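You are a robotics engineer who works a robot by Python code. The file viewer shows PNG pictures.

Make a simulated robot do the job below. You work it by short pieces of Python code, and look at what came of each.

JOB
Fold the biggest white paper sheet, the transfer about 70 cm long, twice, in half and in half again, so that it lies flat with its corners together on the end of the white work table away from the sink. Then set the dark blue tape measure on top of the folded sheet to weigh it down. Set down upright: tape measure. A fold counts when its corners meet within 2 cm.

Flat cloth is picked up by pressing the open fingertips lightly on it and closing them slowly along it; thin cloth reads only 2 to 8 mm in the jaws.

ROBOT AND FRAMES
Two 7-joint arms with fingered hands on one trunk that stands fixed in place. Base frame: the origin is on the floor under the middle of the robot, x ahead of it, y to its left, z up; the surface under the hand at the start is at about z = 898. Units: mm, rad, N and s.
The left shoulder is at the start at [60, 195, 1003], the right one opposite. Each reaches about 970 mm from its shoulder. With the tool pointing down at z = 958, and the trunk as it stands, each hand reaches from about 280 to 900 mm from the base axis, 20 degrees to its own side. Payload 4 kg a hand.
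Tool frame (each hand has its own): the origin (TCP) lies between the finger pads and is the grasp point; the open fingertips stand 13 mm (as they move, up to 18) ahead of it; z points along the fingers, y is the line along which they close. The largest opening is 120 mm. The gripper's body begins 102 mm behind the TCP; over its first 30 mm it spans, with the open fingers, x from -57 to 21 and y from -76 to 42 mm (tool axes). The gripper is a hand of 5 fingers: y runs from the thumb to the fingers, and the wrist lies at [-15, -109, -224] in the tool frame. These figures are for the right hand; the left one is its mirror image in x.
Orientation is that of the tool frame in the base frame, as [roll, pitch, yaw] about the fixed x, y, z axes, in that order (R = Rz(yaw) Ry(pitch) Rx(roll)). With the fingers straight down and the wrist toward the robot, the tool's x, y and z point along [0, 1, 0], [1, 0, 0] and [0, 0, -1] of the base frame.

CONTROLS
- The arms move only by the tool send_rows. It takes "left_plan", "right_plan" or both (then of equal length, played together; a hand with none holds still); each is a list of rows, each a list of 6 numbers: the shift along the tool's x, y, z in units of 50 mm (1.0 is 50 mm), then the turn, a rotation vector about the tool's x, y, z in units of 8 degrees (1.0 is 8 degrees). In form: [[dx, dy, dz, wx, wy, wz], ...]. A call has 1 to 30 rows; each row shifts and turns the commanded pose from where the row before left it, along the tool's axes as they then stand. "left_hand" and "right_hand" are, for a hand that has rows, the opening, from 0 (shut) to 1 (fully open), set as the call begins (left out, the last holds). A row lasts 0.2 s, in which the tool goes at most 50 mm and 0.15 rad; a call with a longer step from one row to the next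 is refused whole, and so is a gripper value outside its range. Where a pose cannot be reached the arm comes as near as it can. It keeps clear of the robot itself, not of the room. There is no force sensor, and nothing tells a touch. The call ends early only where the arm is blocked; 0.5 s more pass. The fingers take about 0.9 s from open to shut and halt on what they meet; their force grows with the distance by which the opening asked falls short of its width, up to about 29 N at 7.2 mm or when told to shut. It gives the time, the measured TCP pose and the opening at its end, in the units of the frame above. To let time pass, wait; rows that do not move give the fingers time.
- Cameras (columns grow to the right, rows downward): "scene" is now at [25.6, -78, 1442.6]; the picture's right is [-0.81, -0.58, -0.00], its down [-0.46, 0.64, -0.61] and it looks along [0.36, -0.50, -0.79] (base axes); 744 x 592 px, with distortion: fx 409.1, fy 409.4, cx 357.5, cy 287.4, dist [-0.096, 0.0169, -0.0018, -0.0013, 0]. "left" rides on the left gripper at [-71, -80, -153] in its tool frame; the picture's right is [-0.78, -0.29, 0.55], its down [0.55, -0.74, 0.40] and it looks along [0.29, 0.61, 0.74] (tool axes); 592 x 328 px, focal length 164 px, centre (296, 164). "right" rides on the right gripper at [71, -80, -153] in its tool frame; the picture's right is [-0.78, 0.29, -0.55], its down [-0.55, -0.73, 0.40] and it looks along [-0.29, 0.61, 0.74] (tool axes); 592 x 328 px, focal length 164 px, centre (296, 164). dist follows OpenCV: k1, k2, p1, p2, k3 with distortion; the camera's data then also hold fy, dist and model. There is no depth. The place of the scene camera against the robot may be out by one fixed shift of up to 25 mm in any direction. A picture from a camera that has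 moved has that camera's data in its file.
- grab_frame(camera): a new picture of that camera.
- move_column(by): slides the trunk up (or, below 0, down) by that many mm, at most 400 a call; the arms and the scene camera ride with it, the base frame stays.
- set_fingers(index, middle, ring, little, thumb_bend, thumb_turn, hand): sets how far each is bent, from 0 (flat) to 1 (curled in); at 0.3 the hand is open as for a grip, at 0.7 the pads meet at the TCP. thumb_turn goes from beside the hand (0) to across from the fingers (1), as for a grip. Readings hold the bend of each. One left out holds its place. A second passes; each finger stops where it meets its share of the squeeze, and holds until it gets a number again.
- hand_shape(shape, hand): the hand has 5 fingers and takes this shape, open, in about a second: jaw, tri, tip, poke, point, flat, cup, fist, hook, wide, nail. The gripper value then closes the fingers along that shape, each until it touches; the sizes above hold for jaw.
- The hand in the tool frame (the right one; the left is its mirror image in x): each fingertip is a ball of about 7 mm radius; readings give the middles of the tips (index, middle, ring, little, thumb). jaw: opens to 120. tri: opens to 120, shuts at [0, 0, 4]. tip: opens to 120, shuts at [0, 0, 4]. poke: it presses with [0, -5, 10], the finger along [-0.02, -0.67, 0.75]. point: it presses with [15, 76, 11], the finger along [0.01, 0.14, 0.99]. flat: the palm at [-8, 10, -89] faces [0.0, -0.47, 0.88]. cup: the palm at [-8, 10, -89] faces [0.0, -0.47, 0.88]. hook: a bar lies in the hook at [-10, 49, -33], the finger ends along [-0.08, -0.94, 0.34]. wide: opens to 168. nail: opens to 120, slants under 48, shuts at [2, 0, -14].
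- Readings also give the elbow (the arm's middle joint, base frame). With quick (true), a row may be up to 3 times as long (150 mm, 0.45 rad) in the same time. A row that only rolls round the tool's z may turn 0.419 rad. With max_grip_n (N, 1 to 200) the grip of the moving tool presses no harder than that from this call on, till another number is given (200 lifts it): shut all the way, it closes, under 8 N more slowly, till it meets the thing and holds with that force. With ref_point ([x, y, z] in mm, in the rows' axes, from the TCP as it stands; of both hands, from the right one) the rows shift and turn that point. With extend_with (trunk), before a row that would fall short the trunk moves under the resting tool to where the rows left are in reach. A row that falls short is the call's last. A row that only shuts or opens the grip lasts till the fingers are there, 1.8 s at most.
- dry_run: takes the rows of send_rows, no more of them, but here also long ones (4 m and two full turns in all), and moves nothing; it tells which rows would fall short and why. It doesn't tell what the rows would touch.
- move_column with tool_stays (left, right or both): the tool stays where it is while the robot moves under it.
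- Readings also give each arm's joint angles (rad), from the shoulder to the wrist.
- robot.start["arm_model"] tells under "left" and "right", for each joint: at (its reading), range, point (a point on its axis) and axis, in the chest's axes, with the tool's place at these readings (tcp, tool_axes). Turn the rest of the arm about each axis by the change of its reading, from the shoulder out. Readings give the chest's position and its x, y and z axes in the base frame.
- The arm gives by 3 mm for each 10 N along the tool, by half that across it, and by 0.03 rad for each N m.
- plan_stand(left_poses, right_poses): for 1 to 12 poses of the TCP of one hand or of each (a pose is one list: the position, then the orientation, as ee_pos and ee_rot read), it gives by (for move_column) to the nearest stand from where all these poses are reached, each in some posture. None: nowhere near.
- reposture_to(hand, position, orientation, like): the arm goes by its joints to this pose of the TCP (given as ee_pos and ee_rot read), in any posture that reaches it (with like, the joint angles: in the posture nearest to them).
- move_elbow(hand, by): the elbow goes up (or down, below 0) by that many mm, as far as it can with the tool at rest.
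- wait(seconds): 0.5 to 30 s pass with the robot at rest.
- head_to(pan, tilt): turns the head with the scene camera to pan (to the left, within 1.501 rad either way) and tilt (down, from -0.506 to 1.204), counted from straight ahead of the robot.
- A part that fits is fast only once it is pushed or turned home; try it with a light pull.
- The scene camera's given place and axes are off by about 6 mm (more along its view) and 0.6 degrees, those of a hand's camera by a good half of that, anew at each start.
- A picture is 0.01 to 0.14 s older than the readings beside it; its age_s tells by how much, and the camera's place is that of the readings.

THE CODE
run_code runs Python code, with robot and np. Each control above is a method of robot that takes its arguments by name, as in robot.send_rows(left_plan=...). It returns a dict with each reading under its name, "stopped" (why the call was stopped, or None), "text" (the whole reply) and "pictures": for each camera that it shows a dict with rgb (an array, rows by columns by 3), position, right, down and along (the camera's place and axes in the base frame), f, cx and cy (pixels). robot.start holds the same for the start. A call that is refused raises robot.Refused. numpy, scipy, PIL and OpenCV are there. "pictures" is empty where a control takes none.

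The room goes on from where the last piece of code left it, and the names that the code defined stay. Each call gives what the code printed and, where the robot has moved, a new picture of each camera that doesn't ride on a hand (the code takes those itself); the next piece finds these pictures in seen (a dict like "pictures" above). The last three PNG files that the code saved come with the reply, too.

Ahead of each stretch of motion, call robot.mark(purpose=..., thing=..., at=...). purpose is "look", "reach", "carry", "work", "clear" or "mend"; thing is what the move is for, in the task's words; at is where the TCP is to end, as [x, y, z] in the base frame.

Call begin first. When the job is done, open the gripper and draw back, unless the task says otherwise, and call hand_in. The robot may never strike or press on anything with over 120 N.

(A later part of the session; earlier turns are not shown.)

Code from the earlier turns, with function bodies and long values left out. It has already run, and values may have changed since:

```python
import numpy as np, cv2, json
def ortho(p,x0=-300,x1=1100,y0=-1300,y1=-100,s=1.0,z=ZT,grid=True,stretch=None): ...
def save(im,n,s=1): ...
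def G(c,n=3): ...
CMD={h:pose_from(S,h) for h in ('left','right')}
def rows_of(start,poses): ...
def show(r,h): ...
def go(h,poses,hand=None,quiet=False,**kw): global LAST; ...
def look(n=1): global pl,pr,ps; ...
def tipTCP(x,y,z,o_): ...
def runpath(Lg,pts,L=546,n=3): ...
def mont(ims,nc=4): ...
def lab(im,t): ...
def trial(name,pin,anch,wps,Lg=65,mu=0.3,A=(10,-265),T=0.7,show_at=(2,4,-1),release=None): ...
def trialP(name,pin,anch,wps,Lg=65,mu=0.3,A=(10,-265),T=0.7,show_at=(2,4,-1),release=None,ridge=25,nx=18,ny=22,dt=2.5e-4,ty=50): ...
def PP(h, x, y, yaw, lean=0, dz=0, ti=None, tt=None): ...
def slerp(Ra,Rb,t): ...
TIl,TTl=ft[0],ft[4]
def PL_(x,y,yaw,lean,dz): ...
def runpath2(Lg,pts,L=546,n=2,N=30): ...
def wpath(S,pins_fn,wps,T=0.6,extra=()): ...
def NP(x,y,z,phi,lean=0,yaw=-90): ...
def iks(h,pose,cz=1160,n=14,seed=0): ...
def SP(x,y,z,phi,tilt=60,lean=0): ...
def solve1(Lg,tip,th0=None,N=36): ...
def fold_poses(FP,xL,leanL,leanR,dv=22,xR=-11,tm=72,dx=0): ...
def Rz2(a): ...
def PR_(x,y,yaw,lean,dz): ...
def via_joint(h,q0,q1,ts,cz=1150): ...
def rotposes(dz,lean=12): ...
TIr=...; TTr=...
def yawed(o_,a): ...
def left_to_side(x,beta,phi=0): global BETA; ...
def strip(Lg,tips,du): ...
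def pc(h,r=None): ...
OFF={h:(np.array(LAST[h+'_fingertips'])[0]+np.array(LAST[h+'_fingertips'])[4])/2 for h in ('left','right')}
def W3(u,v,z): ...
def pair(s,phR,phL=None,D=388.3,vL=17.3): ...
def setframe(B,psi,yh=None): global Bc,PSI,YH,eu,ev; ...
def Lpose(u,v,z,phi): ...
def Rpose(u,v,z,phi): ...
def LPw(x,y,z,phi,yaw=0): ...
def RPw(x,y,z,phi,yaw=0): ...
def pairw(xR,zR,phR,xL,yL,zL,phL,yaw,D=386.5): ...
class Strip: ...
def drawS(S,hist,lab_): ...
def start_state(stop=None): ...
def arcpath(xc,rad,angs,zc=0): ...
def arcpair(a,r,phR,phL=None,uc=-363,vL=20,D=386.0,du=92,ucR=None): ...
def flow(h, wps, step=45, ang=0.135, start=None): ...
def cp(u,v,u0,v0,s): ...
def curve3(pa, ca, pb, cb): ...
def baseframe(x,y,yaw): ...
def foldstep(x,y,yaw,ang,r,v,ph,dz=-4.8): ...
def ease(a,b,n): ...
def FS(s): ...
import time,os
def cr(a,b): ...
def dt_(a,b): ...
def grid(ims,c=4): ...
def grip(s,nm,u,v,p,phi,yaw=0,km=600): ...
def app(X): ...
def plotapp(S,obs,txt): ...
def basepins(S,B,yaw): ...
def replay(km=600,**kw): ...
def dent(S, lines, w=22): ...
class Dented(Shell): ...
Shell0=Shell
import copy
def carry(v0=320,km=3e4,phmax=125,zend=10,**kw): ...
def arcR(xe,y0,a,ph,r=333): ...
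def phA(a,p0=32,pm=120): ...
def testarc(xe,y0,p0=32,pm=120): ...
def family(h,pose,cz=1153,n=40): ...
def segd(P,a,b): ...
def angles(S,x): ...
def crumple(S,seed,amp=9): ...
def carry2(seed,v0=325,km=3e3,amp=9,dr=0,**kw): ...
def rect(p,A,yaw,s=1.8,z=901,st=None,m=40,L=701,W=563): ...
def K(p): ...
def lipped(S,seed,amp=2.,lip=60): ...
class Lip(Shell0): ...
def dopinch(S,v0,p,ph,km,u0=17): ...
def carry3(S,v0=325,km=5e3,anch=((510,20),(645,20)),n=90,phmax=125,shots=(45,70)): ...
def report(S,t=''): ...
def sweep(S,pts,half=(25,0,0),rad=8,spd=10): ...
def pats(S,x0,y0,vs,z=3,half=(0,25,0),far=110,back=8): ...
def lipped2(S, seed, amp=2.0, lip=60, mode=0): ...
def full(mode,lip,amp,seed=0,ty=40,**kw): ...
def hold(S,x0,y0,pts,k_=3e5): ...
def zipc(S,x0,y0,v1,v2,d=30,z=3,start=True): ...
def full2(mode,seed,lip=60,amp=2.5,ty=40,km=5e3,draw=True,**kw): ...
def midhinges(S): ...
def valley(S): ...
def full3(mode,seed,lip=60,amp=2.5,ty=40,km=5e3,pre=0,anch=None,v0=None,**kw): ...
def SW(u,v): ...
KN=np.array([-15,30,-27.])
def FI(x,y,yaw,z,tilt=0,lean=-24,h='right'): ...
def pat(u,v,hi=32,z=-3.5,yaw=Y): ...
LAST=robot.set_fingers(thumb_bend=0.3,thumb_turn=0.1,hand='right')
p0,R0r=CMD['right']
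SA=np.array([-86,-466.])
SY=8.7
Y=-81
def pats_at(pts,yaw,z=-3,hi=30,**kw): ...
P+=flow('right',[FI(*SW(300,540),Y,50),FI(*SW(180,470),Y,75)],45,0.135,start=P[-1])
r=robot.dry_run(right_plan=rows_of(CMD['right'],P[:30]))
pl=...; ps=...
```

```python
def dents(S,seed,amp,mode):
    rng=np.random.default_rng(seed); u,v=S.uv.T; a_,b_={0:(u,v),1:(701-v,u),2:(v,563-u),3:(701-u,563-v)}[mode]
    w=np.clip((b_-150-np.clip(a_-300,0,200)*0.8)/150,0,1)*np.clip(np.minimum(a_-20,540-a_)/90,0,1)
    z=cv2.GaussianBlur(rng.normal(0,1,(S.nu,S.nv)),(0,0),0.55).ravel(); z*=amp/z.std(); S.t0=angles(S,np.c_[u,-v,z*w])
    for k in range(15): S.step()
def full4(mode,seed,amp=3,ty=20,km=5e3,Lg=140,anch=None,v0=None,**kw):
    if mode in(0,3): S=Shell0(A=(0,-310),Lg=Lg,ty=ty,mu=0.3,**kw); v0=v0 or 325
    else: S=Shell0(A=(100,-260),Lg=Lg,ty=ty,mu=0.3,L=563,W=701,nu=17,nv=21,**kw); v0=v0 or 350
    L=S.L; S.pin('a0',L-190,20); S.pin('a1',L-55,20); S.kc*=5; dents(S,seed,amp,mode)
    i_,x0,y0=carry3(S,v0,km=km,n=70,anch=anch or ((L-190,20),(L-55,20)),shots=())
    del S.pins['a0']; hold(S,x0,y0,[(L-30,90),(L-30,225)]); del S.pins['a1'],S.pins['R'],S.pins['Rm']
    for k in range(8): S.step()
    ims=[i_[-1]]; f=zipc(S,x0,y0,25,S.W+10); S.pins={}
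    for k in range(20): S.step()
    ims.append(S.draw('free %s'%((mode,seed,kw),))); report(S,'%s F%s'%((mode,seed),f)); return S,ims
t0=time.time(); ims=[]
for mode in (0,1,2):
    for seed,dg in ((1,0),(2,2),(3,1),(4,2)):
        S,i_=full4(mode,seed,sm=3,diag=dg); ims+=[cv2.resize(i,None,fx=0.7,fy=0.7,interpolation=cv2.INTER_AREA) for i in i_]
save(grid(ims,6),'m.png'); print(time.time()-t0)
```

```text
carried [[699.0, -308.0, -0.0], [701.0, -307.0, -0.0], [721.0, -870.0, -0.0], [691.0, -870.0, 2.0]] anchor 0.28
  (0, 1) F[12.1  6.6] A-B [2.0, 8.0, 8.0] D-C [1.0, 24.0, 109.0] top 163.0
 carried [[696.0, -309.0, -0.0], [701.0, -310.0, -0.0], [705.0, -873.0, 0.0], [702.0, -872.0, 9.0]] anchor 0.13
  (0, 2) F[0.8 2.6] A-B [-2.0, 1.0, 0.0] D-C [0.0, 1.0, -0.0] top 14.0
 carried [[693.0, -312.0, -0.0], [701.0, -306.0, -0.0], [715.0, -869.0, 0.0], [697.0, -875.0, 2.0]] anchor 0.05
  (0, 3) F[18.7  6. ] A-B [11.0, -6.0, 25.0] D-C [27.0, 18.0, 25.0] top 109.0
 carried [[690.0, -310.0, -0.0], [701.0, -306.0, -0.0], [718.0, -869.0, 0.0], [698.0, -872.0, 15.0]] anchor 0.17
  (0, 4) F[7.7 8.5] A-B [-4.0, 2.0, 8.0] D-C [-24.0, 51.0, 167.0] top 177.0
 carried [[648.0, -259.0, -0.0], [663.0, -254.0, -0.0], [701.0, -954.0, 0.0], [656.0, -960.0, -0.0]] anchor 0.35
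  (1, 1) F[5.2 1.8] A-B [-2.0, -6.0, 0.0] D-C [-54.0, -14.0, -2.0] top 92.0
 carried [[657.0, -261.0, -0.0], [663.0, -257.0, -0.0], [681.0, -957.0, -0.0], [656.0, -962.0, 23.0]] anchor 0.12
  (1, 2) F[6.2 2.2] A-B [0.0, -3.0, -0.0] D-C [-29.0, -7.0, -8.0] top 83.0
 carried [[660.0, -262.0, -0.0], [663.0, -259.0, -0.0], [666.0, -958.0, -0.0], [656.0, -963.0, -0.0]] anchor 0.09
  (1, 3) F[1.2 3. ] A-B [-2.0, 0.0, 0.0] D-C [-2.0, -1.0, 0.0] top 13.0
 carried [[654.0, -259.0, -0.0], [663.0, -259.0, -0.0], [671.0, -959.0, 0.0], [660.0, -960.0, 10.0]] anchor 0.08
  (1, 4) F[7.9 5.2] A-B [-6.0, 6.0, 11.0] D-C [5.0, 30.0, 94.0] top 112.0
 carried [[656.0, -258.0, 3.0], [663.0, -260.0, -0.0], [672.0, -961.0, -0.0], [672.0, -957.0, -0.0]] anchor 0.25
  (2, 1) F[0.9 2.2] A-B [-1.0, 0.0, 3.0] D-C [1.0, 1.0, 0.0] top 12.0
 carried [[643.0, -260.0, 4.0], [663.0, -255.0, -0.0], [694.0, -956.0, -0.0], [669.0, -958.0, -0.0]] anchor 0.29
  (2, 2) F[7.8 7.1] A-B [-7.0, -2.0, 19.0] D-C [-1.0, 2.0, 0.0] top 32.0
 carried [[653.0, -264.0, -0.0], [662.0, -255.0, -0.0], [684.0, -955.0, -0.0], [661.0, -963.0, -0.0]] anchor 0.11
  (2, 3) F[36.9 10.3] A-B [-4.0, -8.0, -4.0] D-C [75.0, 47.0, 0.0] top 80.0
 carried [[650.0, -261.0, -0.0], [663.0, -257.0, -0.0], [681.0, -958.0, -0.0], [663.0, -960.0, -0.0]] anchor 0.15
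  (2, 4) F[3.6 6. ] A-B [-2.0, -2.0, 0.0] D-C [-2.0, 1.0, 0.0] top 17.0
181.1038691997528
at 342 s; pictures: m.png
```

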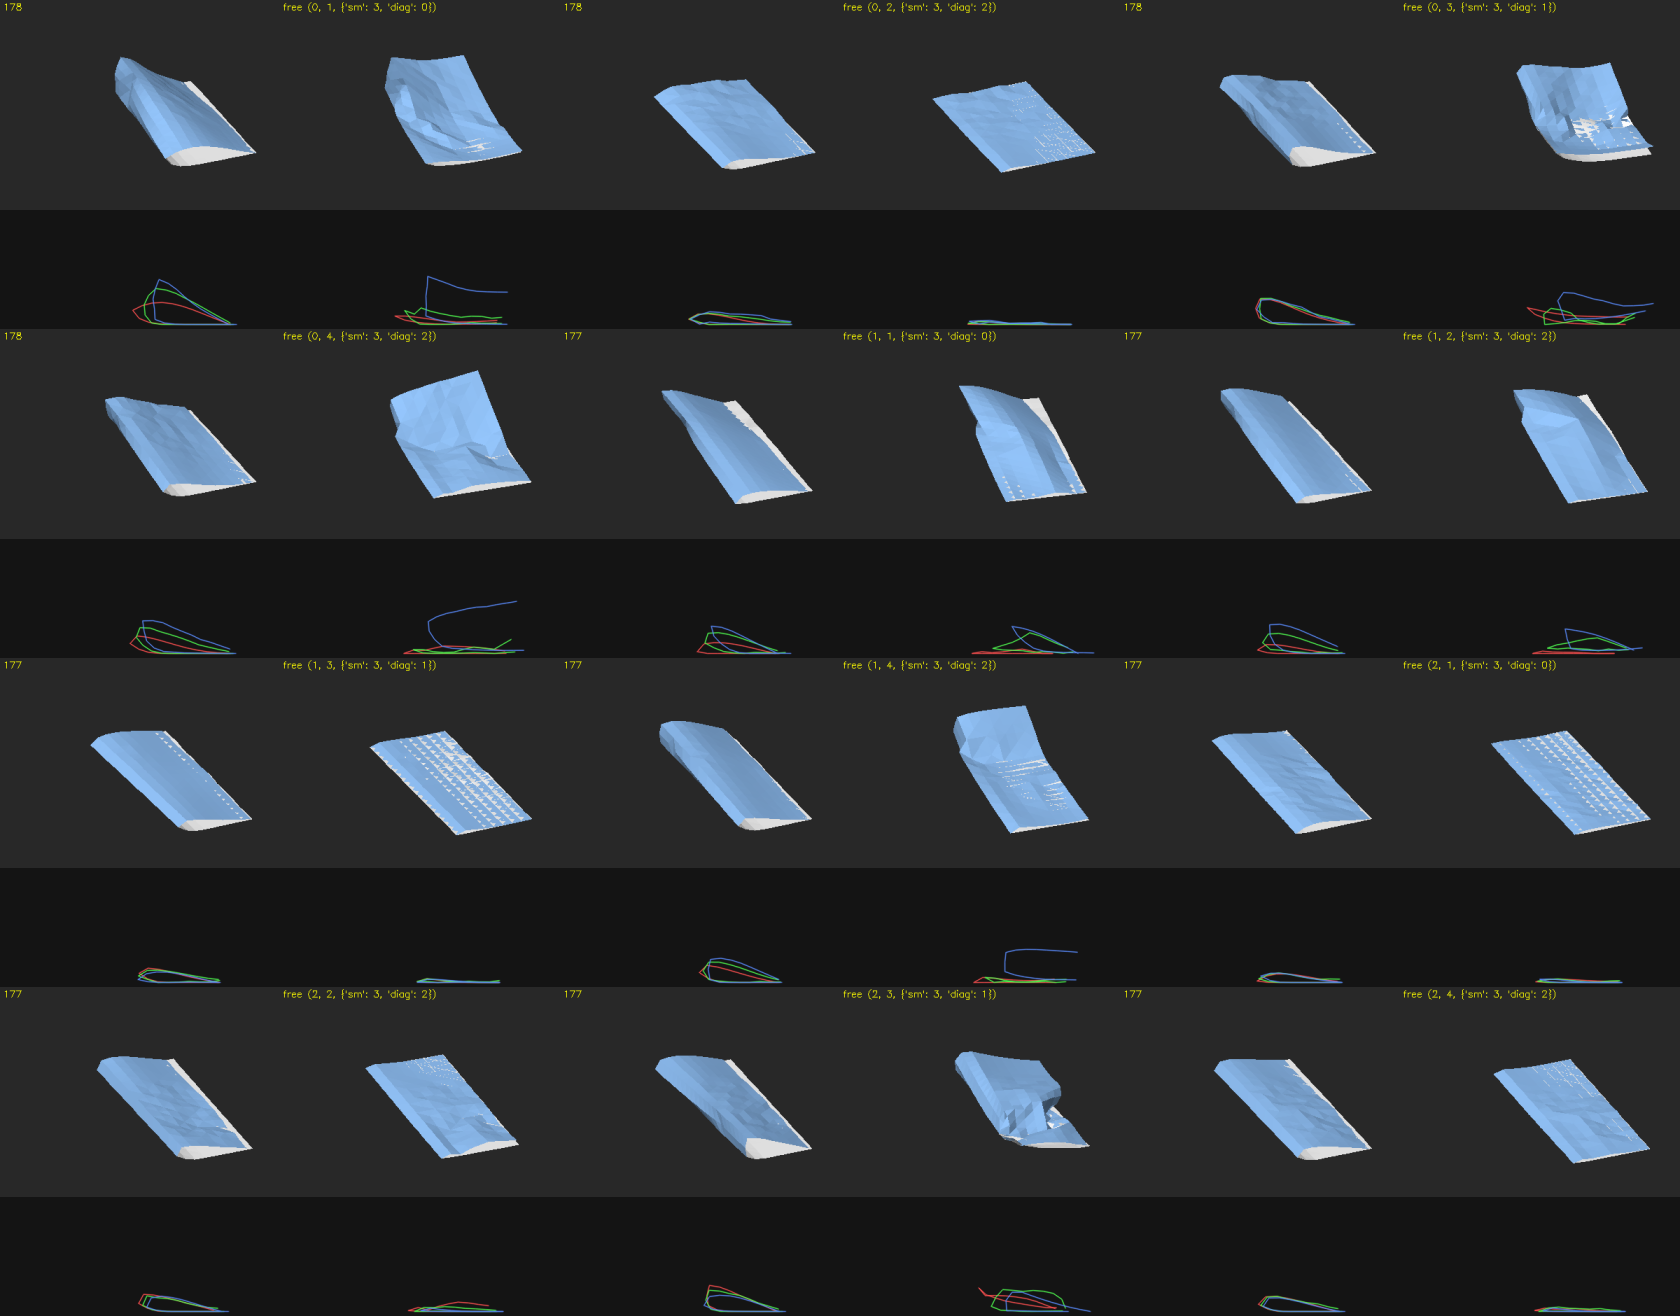

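```python
def held4(mode,seed,amp=3,ty=20,km=5e3,Lg=140,v0=None,**kw):
    if mode in(0,3): S=Shell0(A=(0,-310),Lg=Lg,ty=ty,mu=0.3,**kw); v0=v0 or 325
    else: S=Shell0(A=(100,-260),Lg=Lg,ty=ty,mu=0.3,L=563,W=701,nu=17,nv=21,**kw); v0=v0 or 350
    L=S.L; S.pin('a0',L-190,20); S.pin('a1',L-55,20); S.kc*=5; dents(S,seed,amp,mode)
    i_,x0,y0=carry3(S,v0,km=km,n=70,anch=((L-190,20),(L-55,20)),shots=())
    del S.pins['a0']; S.Rstate=copy.deepcopy(S); hold(S,x0,y0,[(L-30,90),(L-30,225)]); del S.pins['a1'],S.pins['R'],S.pins['Rm']
    for k in range(8): S.step()
    return S,x0,y0
def apex(S,v):
    X=S.x.reshape(S.nu,S.nv,3)[:,int(round(v/S.W*(S.nv-1)))]; m=np.abs(np.arange(S.nu)-S.nu//2)<6; X=X[m]; w=np.exp((X[:,2]-X[:,2].max())/8); return (w@X/w.sum()),X[:,2].max()
def passes(S,x0,y0,dz=22,half=(28,0,0),nst=6,mx=9):
    o=[]; vs=np.linspace(25,S.W-25,nst); xc=x0+S.L/2
    for it in range(mx):
        A_=[apex(S,v) for v in vs]; H=np.array([a[1] for a in A_]); z=max(3,min(H.max()-dz,(o[-1][2]-8) if o else 999))
        pts=[(max(a[0][0]+8,xc+25) if h>25 else xc+30,a[0][1],z) for a,h in zip(A_,H)]; pts=pts if it%2 else pts[::-1]
        o.append((*sweep(S,[np.array(pts[0])+[0,0,dz+15]]+pts,half,spd=20),z))
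        for k in range(4): S.step()
        if z<=3: break
    return np.round(np.array(o)[:,:2].max(0),1),len(o)
t0=time.time(); ims=[]; HS={}
for mode,seed,dg in ((0,1,0),(0,3,1),(0,4,2),(1,1,0),(1,2,2),(1,4,2)):
    S,x0,y0=held4(mode,seed,sm=3,diag=dg); HS[(mode,seed)]=(copy.deepcopy(S),x0,y0); i0=S.draw('held'); f=passes(S,x0,y0); S.pins={}
    for k in range(15): S.step()
    report(S,'%s F%s'%((mode,seed),f)); ims+=[cv2.resize(i,None,fx=0.7,fy=0.7,interpolation=cv2.INTER_AREA) for i in (i0,S.draw('free'))]
save(grid(ims,6),'m.png'); print(time.time()-t0)
```

```text
carried [[699.0, -308.0, -0.0], [701.0, -307.0, -0.0], [721.0, -870.0, -0.0], [691.0, -870.0, 2.0]] anchor 0.28
  (0, 1) F(array([6.4, 3. ]), 9) A-B [-4.0, 6.0, 0.0] D-C [-14.0, 2.0, -19.0] top 100.0
 carried [[693.0, -312.0, -0.0], [701.0, -306.0, -0.0], [715.0, -869.0, 0.0], [697.0, -875.0, 2.0]] anchor 0.05
  (0, 3) F(array([19.3,  7.5]), 9) A-B [0.0, -2.0, 0.0] D-C [-3.0, -2.0, 9.0] top 20.0
 carried [[690.0, -310.0, -0.0], [701.0, -306.0, -0.0], [718.0, -869.0, 0.0], [698.0, -872.0, 15.0]] anchor 0.17
  (0, 4) F(array([17.6,  6.3]), 9) A-B [-2.0, -28.0, -7.0] D-C [-63.0, -41.0, -27.0] top 52.0
 carried [[648.0, -259.0, -0.0], [663.0, -254.0, -0.0], [701.0, -954.0, 0.0], [656.0, -960.0, -0.0]] anchor 0.35
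  (1, 1) F(array([884.2,   8.4]), 9) A-B [-12.0, 4.0, 20.0] D-C [-26.0, 35.0, 126.0] top 153.0
 carried [[657.0, -261.0, -0.0], [663.0, -257.0, -0.0], [681.0, -957.0, -0.0], [656.0, -962.0, 23.0]] anchor 0.12
  (1, 2) F(array([152.6,   6.2]), 9) A-B [-5.0, 3.0, 5.0] D-C [-1.0, 16.0, 44.0] top 105.0
 carried [[654.0, -259.0, -0.0], [663.0, -259.0, -0.0], [671.0, -959.0, 0.0], [660.0, -960.0, 10.0]] anchor 0.08
  (1, 4) F(array([5.8, 5.6]), 8) A-B [-5.0, 2.0, 0.0] D-C [0.0, 1.0, -0.0] top 17.0
180.03088521957397
at 342 s; pictures: m.png
```

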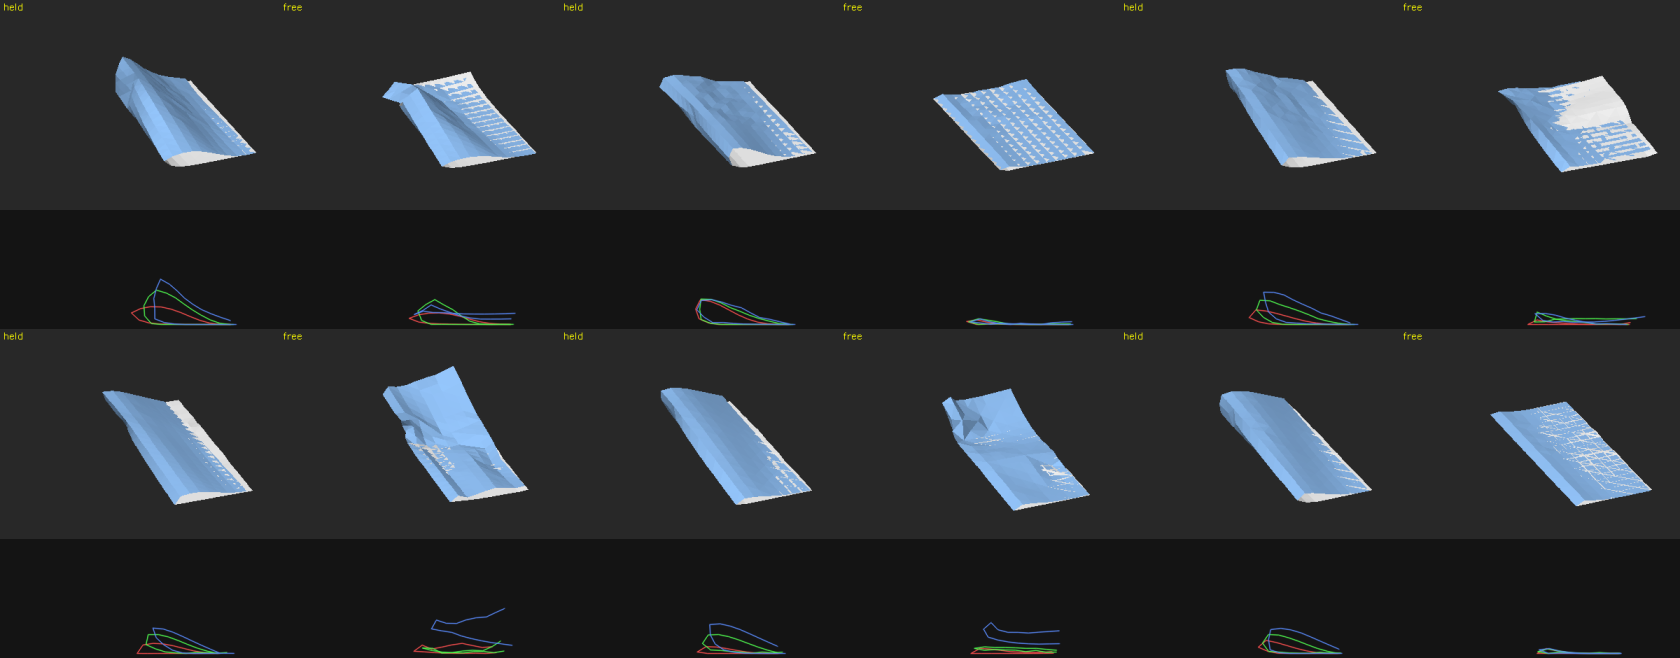

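```python
def hingeinfo(S):
    th=S.tp*valley(S); o=[]
    u2,u3=S.uv[S.H[:,2],0],S.uv[S.H[:,3],0]; hv=S.uv[S.H[:,2:],1].mean(1); hu=S.L/(S.nu-1)
    for v0,v1 in ((0,S.W/3),(S.W/3,2*S.W/3),(2*S.W/3,S.W)):
        o.append([int(np.degrees(np.abs(S.tp[(np.abs(u2-S.L/2-k*hu)<1)&(np.abs(u3-u2)<1)&(hv>v0)&(hv<v1)]).mean())) for k in range(-3,3)])
    return o
def held5(mode,seed,anch,amp=3,ty=20,km=5e3,Lg=140,v0=None,dr=0,**kw):
    if mode in(0,3): S=Shell0(A=(0,-310),Lg=Lg,ty=ty,mu=0.3,**kw); v0=v0 or 325
    else: S=Shell0(A=(100,-260),Lg=Lg,ty=ty,mu=0.3,L=563,W=701,nu=17,nv=21,**kw); v0=v0 or 350
    L=S.L; x0,y0=S.x[0,:2]; S.kc*=5
    for i,(u,v) in enumerate(anch): S.pin('a%d'%i,L/2+u,v,k=3e5)
    dents(S,seed,amp,mode); R=L/2-17; aend=np.pi-np.arcsin(10/R); p0=S.at(17,v0)-[x0+17,y0-v0,0]; n=60; mx=0
    for k in range(1,n+6):
        a=aend*min(k,n)/n; r=R+dr*np.sin(a); dopinch(S,v0,np.array([x0+L/2-r*np.cos(a),y0-v0,r*np.sin(a)])+p0*max(0,1-k/20),min(125,32+np.degrees(a)*0.95),km); S.step(); mx=max(mx,np.linalg.norm(S.pf['a0'][:2]))
    c=S.corners(); print((mode,seed),hingeinfo(S),(c[0]-c[1]).tolist(),(c[3]-c[2]).tolist(),round(mx,1)); return S
t0=time.time(); ims=[]
for anch in ([(5,20),(5,90),(70,20),(70,90)],[(5,20),(5,150),(70,150)]):
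  for mode,seed,dg in ((0,1,0),(0,3,1),(0,4,2),(1,1,0),(1,2,2),(1,4,2)):
    S=held5(mode,seed,anch,sm=3,diag=dg); ims+=[cv2.resize(S.draw(str((mode,seed))),None,fx=0.7,fy=0.7,interpolation=cv2.INTER_AREA)]
save(grid(ims,6),'m.png'); print(time.time()-t0)
```

```text
(0, 1) [[3, 4, 11, 153, 9, 0], [10, 42, 27, 56, 36, 16], [6, 100, 10, 8, 6, 63]] [-2.0, 0.0, 0.0] [-31.0, 2.0, 42.0] 0.6
(0, 3) [[2, 6, 12, 160, 2, 0], [8, 10, 19, 148, 8, 1], [3, 10, 21, 143, 3, 7]] [-2.0, -2.0, 0.0] [-6.0, -2.0, 6.0] 0.1
(0, 4) [[3, 2, 4, 160, 4, 0], [3, 14, 39, 94, 26, 4], [3, 7, 86, 24, 24, 22]] [0.0, -7.0, 0.0] [-20.0, -6.0, 23.0] 0.5
(1, 1) [[5, 6, 10, 156, 3, 1], [4, 9, 46, 105, 5, 11], [3, 8, 100, 29, 27, 21]] [0.0, -5.0, 0.0] [-37.0, -4.0, -0.0] 0.5
(1, 2) [[5, 5, 6, 159, 4, 1], [5, 11, 23, 119, 17, 8], [4, 10, 70, 38, 44, 12]] [0.0, -3.0, 0.0] [-17.0, -3.0, 23.0] 0.2
(1, 4) [[4, 5, 6, 159, 4, 1], [4, 10, 26, 112, 23, 6], [5, 9, 70, 32, 55, 10]] [0.0, -3.0, 0.0] [-15.0, -3.0, 26.0] 0.2
(0, 1) [[1, 3, 12, 164, 3, 0], [6, 34, 28, 67, 35, 9], [4, 102, 11, 9, 6, 60]] [-2.0, 1.0, -1.0] [-35.0, 4.0, 44.0] 0.5
(0, 3) [[2, 6, 11, 162, 1, 0], [8, 10, 15, 154, 5, 1], [4, 10, 17, 149, 3, 6]] [-2.0, -2.0, 0.0] [-5.0, -2.0, 7.0] 0.2
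(0, 4) [[1, 1, 1, 171, 1, 0], [3, 11, 34, 103, 26, 1], [5, 6, 86, 28, 24, 21]] [0.0, -5.0, 0.0] [-19.0, -4.0, 20.0] 0.5
(1, 1) [[3, 2, 7, 165, 1, 0], [4, 8, 42, 110, 5, 10], [3, 7, 98, 31, 28, 21]] [0.0, -4.0, 0.0] [-35.0, -4.0, 0.0] 0.5
(1, 2) [[0, 1, 5, 168, 2, 0], [4, 9, 15, 126, 18, 8], [4, 9, 67, 39, 43, 13]] [0.0, 0.0, 0.0] [-11.0, -1.0, 30.0] 0.3
(1, 4) [[3, 2, 3, 165, 2, 0], [5, 10, 25, 121, 9, 8], [4, 7, 73, 38, 42, 15]] [1.0, -3.0, 0.0] [-18.0, -3.0, 23.0] 0.3
81.83142447471619
at 342 s; pictures: m.png
```

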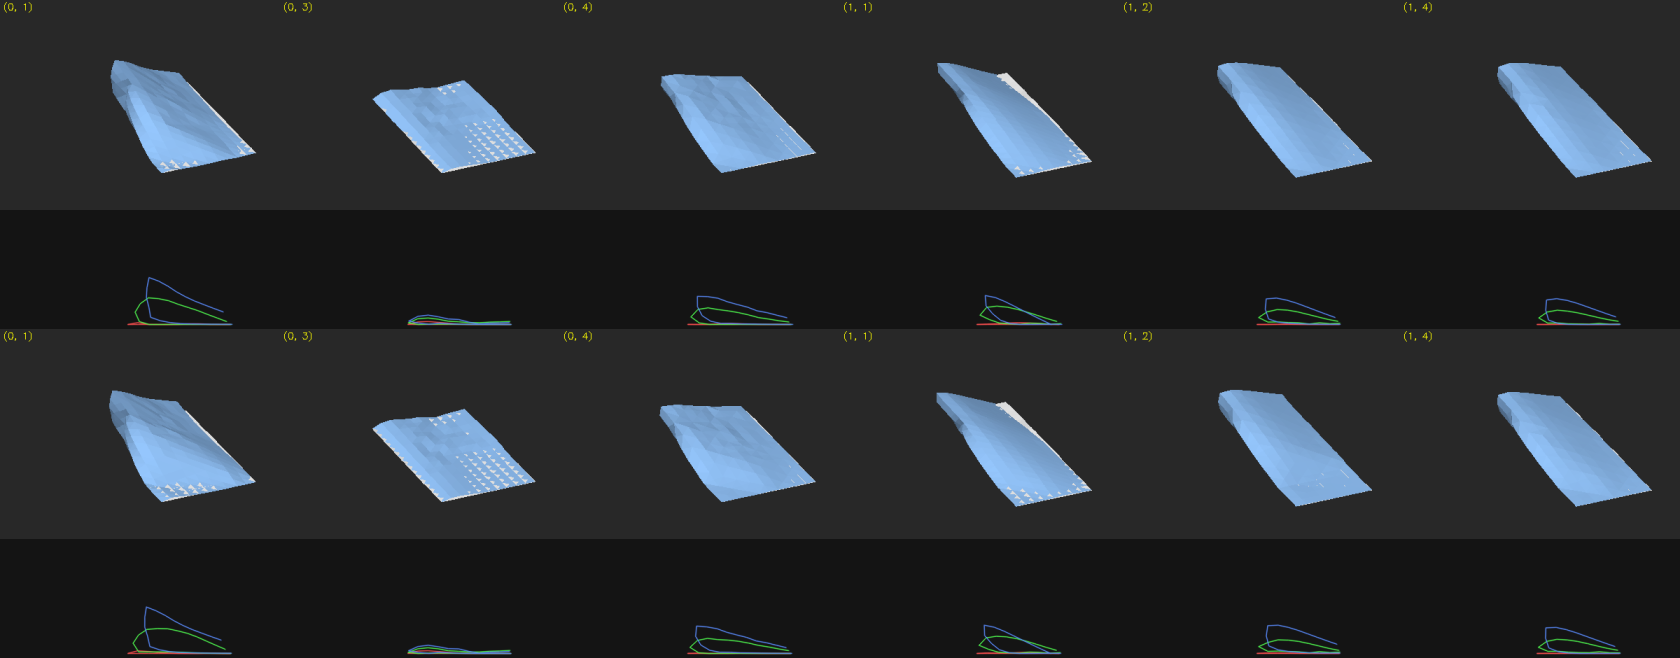

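```python
import inspect
look(3)
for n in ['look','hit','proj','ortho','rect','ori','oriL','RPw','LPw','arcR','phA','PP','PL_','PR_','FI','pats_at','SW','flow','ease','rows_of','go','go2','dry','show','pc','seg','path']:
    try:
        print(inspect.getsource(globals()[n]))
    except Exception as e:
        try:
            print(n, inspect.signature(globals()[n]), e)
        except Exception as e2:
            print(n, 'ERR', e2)
```

```text
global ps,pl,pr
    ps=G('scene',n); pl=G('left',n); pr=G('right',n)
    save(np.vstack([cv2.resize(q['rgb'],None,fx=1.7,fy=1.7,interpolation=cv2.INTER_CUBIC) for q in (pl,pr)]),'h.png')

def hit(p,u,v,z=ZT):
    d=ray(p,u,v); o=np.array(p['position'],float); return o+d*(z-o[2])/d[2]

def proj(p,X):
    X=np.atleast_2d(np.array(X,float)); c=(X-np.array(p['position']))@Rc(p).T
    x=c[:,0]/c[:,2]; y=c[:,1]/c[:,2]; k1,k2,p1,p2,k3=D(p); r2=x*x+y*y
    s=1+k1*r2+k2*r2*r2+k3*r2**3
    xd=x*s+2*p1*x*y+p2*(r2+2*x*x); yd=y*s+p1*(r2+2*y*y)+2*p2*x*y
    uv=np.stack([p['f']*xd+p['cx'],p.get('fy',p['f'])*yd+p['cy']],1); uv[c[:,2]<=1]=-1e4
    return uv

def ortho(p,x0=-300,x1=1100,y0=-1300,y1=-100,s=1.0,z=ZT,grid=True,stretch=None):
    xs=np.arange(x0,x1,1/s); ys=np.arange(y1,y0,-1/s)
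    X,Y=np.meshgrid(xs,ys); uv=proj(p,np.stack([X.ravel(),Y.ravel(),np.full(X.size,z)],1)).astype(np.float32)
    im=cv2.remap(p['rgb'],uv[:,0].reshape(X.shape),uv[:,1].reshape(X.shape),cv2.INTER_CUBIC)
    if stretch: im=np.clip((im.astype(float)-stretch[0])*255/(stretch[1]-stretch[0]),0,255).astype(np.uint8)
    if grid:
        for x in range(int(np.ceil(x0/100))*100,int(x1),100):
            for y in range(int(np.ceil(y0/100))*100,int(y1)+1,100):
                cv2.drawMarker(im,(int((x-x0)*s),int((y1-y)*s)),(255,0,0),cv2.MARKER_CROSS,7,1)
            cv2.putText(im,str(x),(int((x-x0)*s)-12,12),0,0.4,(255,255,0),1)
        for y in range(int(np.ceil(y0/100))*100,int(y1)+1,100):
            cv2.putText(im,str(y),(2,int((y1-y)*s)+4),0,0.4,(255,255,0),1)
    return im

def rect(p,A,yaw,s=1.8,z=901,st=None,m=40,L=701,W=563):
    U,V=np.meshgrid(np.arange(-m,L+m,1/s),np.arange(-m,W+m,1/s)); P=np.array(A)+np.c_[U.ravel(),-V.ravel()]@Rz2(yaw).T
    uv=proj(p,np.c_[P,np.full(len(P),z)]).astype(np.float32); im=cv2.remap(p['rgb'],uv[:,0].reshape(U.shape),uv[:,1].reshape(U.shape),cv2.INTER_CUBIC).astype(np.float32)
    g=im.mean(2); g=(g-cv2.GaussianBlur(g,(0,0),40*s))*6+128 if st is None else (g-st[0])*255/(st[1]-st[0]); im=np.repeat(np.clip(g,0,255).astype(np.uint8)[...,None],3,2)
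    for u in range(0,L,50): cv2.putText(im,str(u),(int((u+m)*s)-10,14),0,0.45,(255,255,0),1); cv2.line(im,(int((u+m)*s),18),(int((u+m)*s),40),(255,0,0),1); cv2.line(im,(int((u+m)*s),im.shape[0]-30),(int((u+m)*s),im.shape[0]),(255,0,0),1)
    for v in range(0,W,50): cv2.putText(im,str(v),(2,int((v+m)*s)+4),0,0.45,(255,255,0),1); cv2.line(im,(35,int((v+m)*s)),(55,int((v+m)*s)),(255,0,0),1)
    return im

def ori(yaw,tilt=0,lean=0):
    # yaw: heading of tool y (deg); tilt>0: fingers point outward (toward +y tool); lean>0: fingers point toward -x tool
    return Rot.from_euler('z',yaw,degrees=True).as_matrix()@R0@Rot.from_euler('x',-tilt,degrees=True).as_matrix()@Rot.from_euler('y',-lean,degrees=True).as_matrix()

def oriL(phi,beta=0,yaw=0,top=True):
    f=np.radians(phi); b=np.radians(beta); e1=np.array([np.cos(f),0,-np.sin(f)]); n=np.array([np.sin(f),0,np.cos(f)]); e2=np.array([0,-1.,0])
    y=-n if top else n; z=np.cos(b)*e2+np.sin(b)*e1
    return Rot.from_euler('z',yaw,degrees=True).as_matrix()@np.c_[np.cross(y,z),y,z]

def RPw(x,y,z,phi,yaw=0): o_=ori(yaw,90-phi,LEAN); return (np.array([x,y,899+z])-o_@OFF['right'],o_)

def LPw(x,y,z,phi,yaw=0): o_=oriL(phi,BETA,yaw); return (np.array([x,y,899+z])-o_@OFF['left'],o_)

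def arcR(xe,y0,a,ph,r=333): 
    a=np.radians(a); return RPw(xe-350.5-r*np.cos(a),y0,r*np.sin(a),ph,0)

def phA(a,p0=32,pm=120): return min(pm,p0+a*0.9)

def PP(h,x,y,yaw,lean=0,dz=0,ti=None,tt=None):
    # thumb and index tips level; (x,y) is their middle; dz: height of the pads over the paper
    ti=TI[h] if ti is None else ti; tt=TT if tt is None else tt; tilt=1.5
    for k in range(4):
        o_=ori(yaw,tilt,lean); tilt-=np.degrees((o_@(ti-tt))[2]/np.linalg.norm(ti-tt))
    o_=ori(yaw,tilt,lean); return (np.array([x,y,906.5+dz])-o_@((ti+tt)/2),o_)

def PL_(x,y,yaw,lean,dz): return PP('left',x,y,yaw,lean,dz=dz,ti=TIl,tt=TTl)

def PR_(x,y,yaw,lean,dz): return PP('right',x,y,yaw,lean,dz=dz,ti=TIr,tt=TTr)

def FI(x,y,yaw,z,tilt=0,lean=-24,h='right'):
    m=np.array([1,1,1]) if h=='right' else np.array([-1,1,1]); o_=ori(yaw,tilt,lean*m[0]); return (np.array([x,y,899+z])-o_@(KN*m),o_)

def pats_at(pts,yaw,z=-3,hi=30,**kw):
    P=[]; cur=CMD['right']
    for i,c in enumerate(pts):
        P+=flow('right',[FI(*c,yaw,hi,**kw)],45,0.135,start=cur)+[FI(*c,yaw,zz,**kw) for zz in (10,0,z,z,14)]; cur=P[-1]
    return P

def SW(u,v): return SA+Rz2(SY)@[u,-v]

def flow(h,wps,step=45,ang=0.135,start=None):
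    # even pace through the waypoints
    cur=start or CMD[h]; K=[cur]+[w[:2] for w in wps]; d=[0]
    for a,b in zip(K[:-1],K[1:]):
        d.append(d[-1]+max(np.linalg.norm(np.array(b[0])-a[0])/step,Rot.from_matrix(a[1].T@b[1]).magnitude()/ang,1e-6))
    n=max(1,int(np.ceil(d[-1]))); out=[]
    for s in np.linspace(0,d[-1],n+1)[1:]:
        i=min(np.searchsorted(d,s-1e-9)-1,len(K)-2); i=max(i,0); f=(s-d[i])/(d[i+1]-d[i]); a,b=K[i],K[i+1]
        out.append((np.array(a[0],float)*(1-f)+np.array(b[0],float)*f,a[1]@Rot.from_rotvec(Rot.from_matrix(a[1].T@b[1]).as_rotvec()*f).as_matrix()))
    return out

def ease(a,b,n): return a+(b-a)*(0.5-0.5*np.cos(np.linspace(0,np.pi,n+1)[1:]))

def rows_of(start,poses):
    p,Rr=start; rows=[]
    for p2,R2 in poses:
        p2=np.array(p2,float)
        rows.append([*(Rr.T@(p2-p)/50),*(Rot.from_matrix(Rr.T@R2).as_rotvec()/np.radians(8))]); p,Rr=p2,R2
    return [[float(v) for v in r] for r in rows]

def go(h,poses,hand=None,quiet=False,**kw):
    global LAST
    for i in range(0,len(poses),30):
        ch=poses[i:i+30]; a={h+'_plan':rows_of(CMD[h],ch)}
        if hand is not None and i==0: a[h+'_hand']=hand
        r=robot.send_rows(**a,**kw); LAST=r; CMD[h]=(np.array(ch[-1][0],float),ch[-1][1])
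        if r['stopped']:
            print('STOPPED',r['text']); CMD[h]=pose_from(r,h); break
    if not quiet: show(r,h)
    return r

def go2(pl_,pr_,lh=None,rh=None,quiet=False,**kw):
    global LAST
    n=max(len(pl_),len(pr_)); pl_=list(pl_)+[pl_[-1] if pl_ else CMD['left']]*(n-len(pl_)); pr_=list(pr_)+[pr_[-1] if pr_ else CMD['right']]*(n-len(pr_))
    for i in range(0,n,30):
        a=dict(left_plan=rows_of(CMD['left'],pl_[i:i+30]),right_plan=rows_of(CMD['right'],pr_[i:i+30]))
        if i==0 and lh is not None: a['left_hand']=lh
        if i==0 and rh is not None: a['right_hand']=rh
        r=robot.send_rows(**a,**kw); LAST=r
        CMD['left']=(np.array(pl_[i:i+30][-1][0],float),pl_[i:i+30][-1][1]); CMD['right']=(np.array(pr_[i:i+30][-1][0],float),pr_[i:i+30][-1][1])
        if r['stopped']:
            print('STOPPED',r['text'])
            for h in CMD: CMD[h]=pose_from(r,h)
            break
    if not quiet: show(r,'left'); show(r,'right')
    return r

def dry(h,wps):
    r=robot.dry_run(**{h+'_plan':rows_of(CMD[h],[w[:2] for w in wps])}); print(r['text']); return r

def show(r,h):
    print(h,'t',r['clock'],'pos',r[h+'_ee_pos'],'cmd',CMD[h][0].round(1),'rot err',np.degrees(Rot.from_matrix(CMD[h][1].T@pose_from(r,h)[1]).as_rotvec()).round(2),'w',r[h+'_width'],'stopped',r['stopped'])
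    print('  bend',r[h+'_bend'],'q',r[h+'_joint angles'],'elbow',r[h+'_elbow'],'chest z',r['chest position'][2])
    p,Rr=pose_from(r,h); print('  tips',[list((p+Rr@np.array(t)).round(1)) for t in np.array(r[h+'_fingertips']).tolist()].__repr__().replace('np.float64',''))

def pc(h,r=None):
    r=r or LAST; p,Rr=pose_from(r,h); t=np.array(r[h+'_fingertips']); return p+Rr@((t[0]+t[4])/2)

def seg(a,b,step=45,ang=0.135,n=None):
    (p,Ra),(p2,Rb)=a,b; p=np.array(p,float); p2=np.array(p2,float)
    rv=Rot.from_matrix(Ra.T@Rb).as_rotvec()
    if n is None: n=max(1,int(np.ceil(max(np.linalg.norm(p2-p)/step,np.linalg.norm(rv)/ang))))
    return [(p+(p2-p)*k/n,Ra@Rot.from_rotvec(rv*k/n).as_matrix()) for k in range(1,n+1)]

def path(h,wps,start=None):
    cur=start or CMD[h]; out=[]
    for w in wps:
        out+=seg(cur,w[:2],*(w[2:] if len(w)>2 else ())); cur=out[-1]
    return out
at 342 s; pictures: h.png
```

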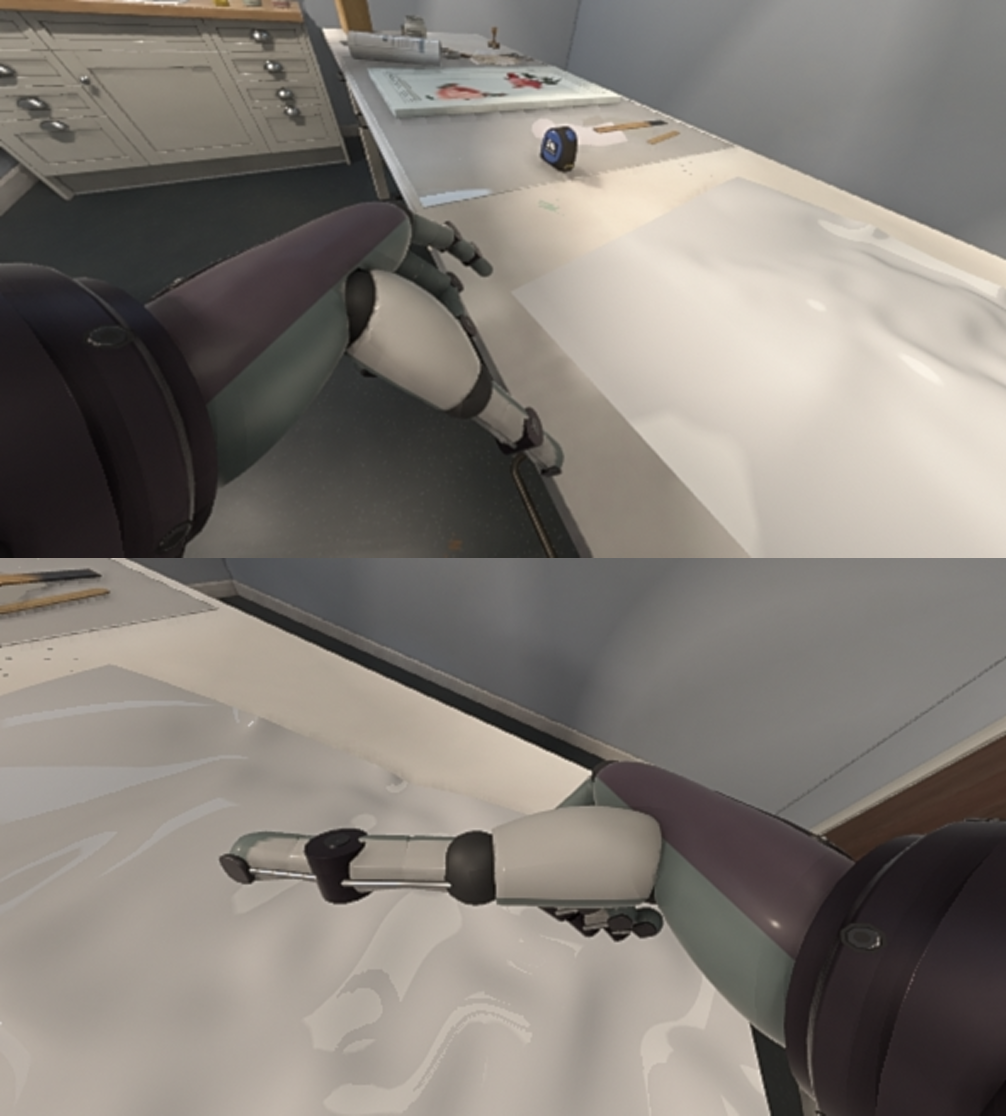

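```python
save(cv2.resize(ps['rgb'],None,fx=1.6,fy=1.6,interpolation=cv2.INTER_CUBIC),'s.png')
save(ortho(ps,-300,1100,-1300,-100,0.8),'o.png')
show(LAST,'left'); show(LAST,'right')
print(OFF,TIl,TTl,TIr,TTr,KN)
print([k for k in LAST.keys()])
```

```text
left t 341.9 pos [518.8, -297.5, 979.2] cmd [ 519.8 -298.   978. ] rot err [-0.29 -0.3   0.09] w 116.1 stopped None
  bend [0.3, 0.93, 0.95, 0.96, 0.25, 0.97] q [-0.597, 0.911, 0.195, 1.7, 0.817, -0.243, -0.251] elbow [307.3, 93.2, 1392.6] chest z 1154.7
  tips [[(583.7), (-311.8), (977.7)], [(518.1), (-254.5), (1016.9)], [(517.7), (-235.1), (1013.4)], [(521.6), (-221.2), (1010.3)], [(453.1), (-287.3), (976.3)]]
right t 341.9 pos [182.8, -868.4, 954.9] cmd [ 182.7 -869.9  955.4] rot err [ 0.34 -0.16  0.21] w 95.9 stopped None
  bend [1.0, 1.0, 1.0, 1.0, 0.36, 0.35] q [-0.815, -0.799, -1.866, 1.651, -1.302, 0.3, 0.969] elbow [-93.7, -479.4, 1307.4] chest z 1154.7
  tips [[(157.4), (-864.9), (1020.6)], [(144.8), (-863.1), (1014.0)], [(130.8), (-863.5), (1012.7)], [(117.7), (-866.8), (1012.7)], [(249.2), (-803.6), (1036.7)]]
{'left': array([-0.1 , -0.7 ,  5.25]), 'right': array([ 0.4 , -4.05,  5.45])} [-0.7 67.6  4.7] [ -0.3 -66.5   0.2] [-0.2 66.3  4.2] [  0.3 -67.1   0.6] [-15.  30. -27.]
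['stopped', 'text', 'clock', 'left_ee_pos', 'left_ee_rot', 'left_width', 'left_shape', 'left_bend', 'left_fingertips', 'left_joint angles', 'left_elbow', 'right_ee_pos', 'right_ee_rot', 'right_width', 'right_shape', 'right_bend', 'right_fingertips', 'right_joint angles', 'right_elbow', "right joints allow a turn about the tool's z of", 'trunk travel left (down, up)', 'chest position', 'chest axes', 'head pan, tilt', 'pictures']
at 342 s; pictures: s.png, o.png
```

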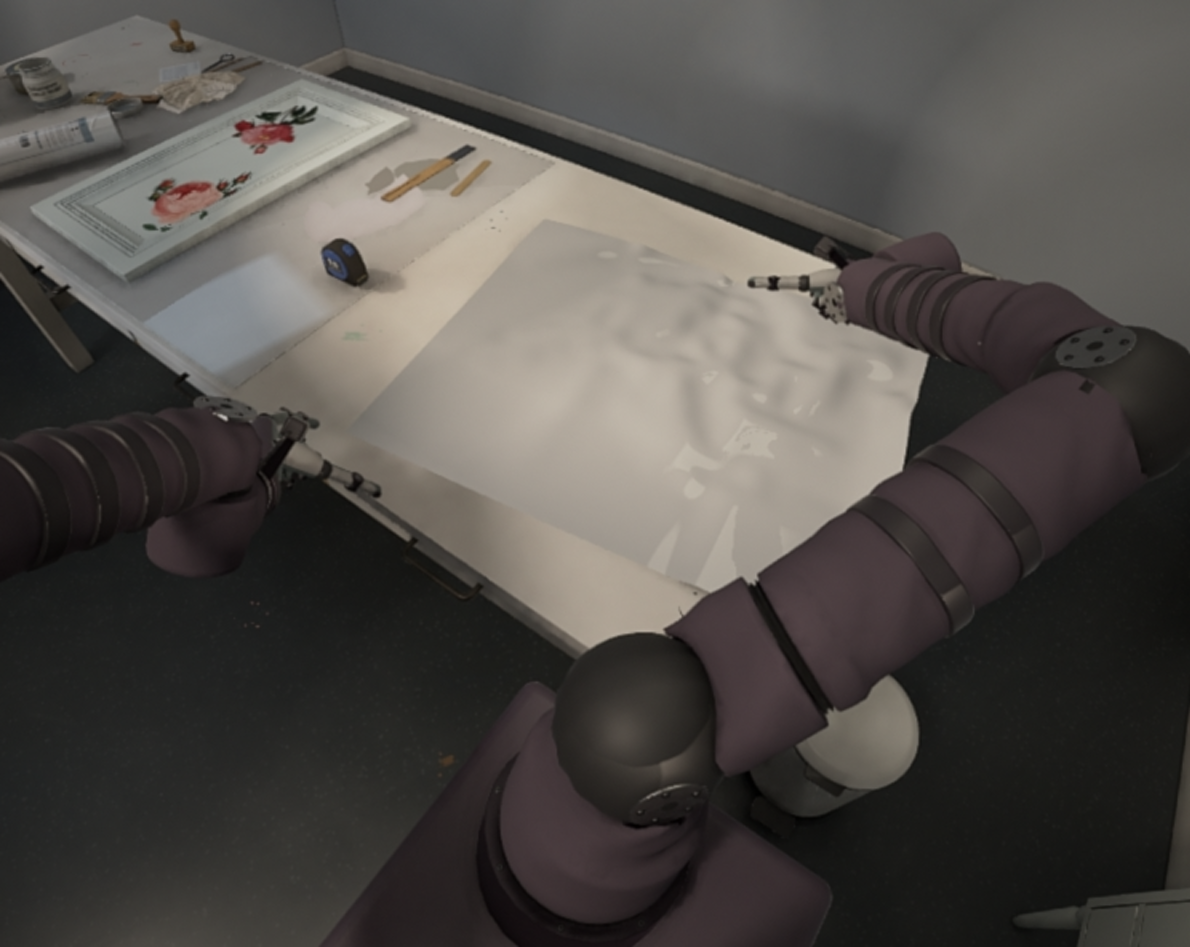

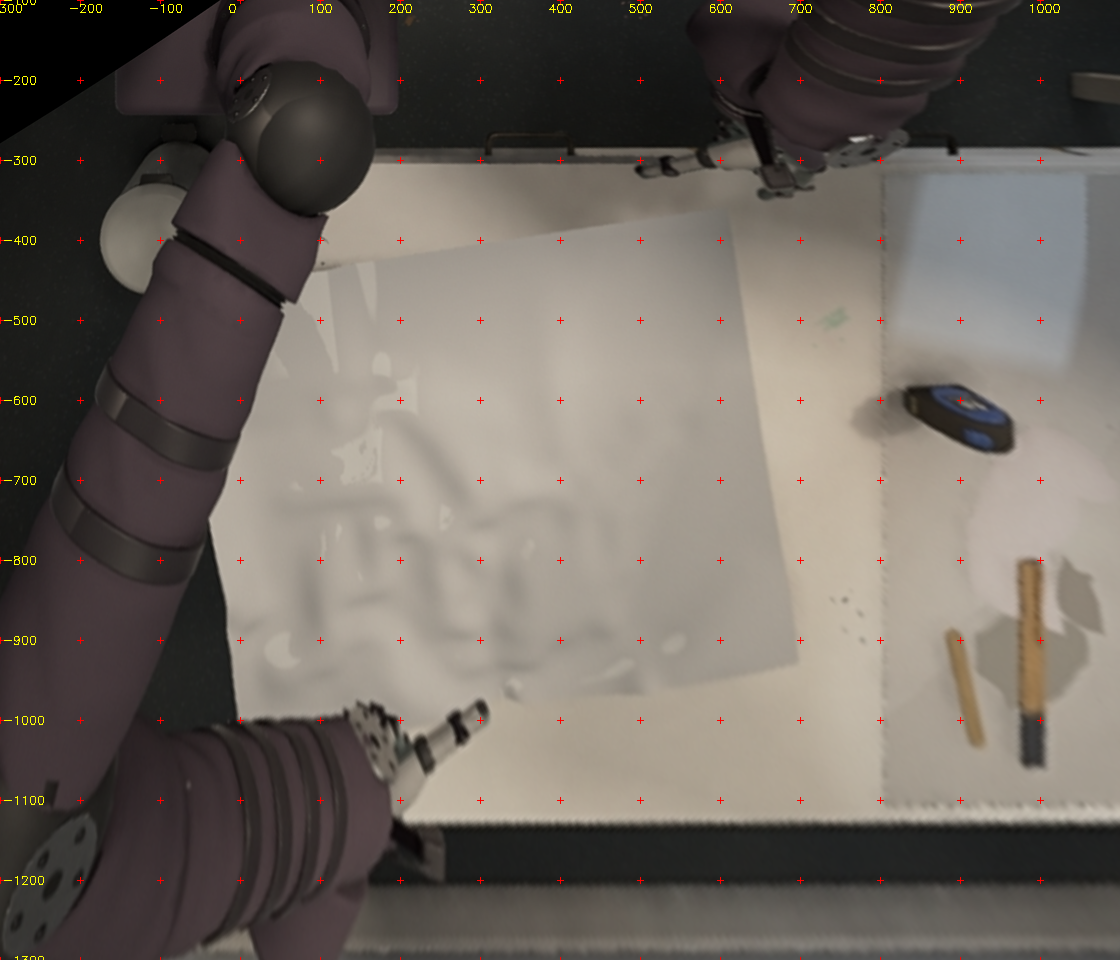

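```python
import time
t0=time.time(); RES={}
for nm,an in (('line',((12,60),(65,60))),('off1',((45,60),(100,60)))):
    for seed in (1,2):
        print(nm,end=' '); RES[nm,seed]=held5(0,seed,an)
print(time.time()-t0)
save(grid([RES[k].draw(str(k)) for k in RES],4),'m.png')
```

```text
line (0, 1) [[4, 7, 12, 140, 17, 1], [9, 45, 28, 51, 37, 21], [7, 98, 10, 8, 5, 65]] [-1.0, -1.0, 0.0] [-29.0, 1.0, 37.0] 0.9
line (0, 2) [[3, 8, 13, 154, 3, 0], [6, 3, 15, 152, 5, 3], [1, 4, 13, 151, 13, 3]] [-4.0, 3.0, 0.0] [-1.0, 3.0, 5.0] 0.5
off1 (0, 1) [[9, 18, 18, 71, 61, 7], [12, 49, 23, 25, 45, 38], [10, 90, 8, 8, 5, 73]] [10.0, 0.0, 0.0] [-22.0, 0.0, 11.0] 0.4
off1 (0, 2) [[4, 8, 14, 140, 16, 1], [6, 3, 17, 147, 8, 6], [1, 4, 18, 146, 14, 3]] [-3.0, 1.0, 0.0] [-1.0, 2.0, 5.0] 0.4
23.074265718460083
at 342 s; pictures: m.png
```

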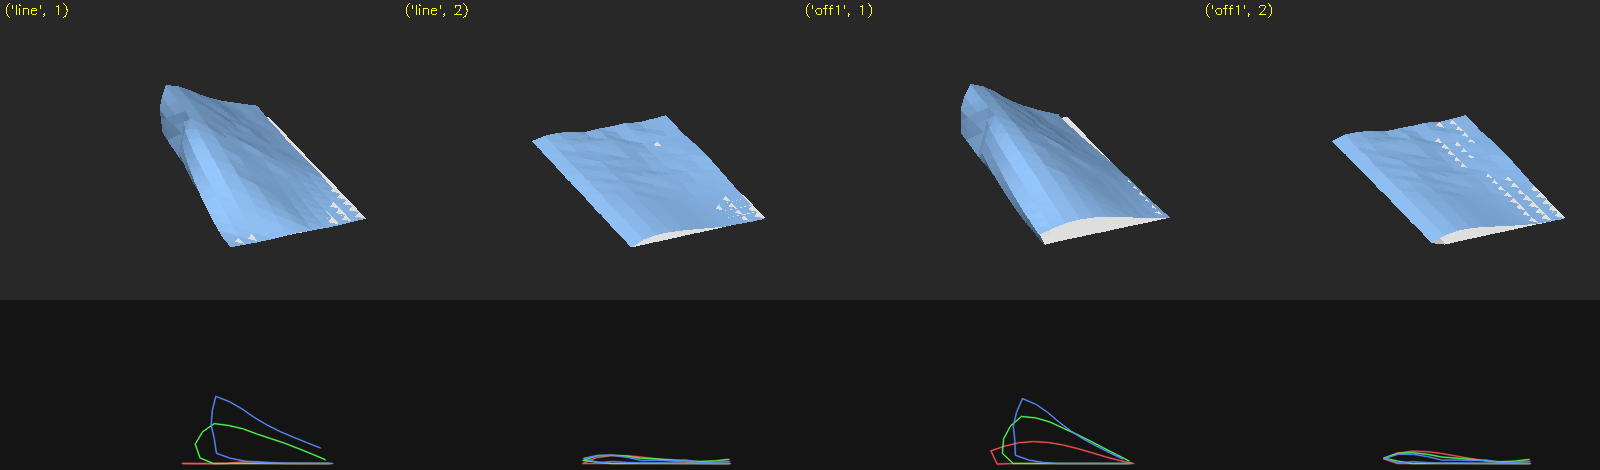

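```python
t0=time.time()
for seed in (1,3,4,5):
    for nm,an in (('line',((12,60),(65,60))),('deep',((15,260),(15,130)))):
        print(nm,end=' '); RES[nm,seed]=held5(0,seed,an)
print(time.time()-t0)
save(grid([RES[nm,s].draw(nm+str(s)) for nm in ('line','deep') for s in (1,3,4,5)],4),'m.png')
```

```text
line (0, 1) [[4, 7, 12, 140, 17, 1], [9, 45, 28, 51, 37, 21], [7, 98, 10, 8, 5, 65]] [-1.0, -1.0, 0.0] [-29.0, 1.0, 37.0] 0.9
deep (0, 1) [[2, 2, 6, 172, 1, 0], [6, 25, 27, 91, 27, 6], [3, 106, 12, 9, 7, 54]] [0.0, -2.0, -1.0] [-45.0, 3.0, 53.0] 1.9
line (0, 3) [[5, 6, 17, 141, 12, 0], [4, 10, 71, 55, 37, 10], [5, 13, 99, 22, 16, 36]] [-2.0, -5.0, 0.0] [-27.0, -4.0, 7.0] 0.7
deep (0, 3) [[4, 8, 13, 155, 1, 0], [4, 9, 10, 156, 4, 0], [4, 6, 6, 159, 3, 6]] [-4.0, 3.0, 0.0] [-1.0, 3.0, 9.0] 0.3
line (0, 4) [[4, 4, 8, 155, 8, 1], [4, 31, 13, 101, 22, 11], [2, 23, 74, 43, 11, 42]] [0.0, -3.0, 0.0] [-28.0, -2.0, 0.0] 0.5
deep (0, 4) [[4, 8, 14, 155, 1, 0], [2, 11, 11, 158, 3, 0], [2, 3, 14, 159, 5, 3]] [-4.0, 2.0, 0.0] [-2.0, 2.0, 5.0] 0.3
line (0, 5) [[5, 7, 19, 137, 12, 1], [5, 4, 83, 50, 25, 19], [7, 8, 122, 3, 17, 37]] [-2.0, -6.0, 0.0] [-25.0, -5.0, 27.0] 0.8
deep (0, 5) [[1, 1, 4, 175, 1, 0], [3, 4, 51, 97, 21, 2], [7, 6, 127, 7, 17, 31]] [0.0, -6.0, 0.0] [-35.0, -4.0, 24.0] 1.5
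46.35939860343933
at 342 s; pictures: m.png
```

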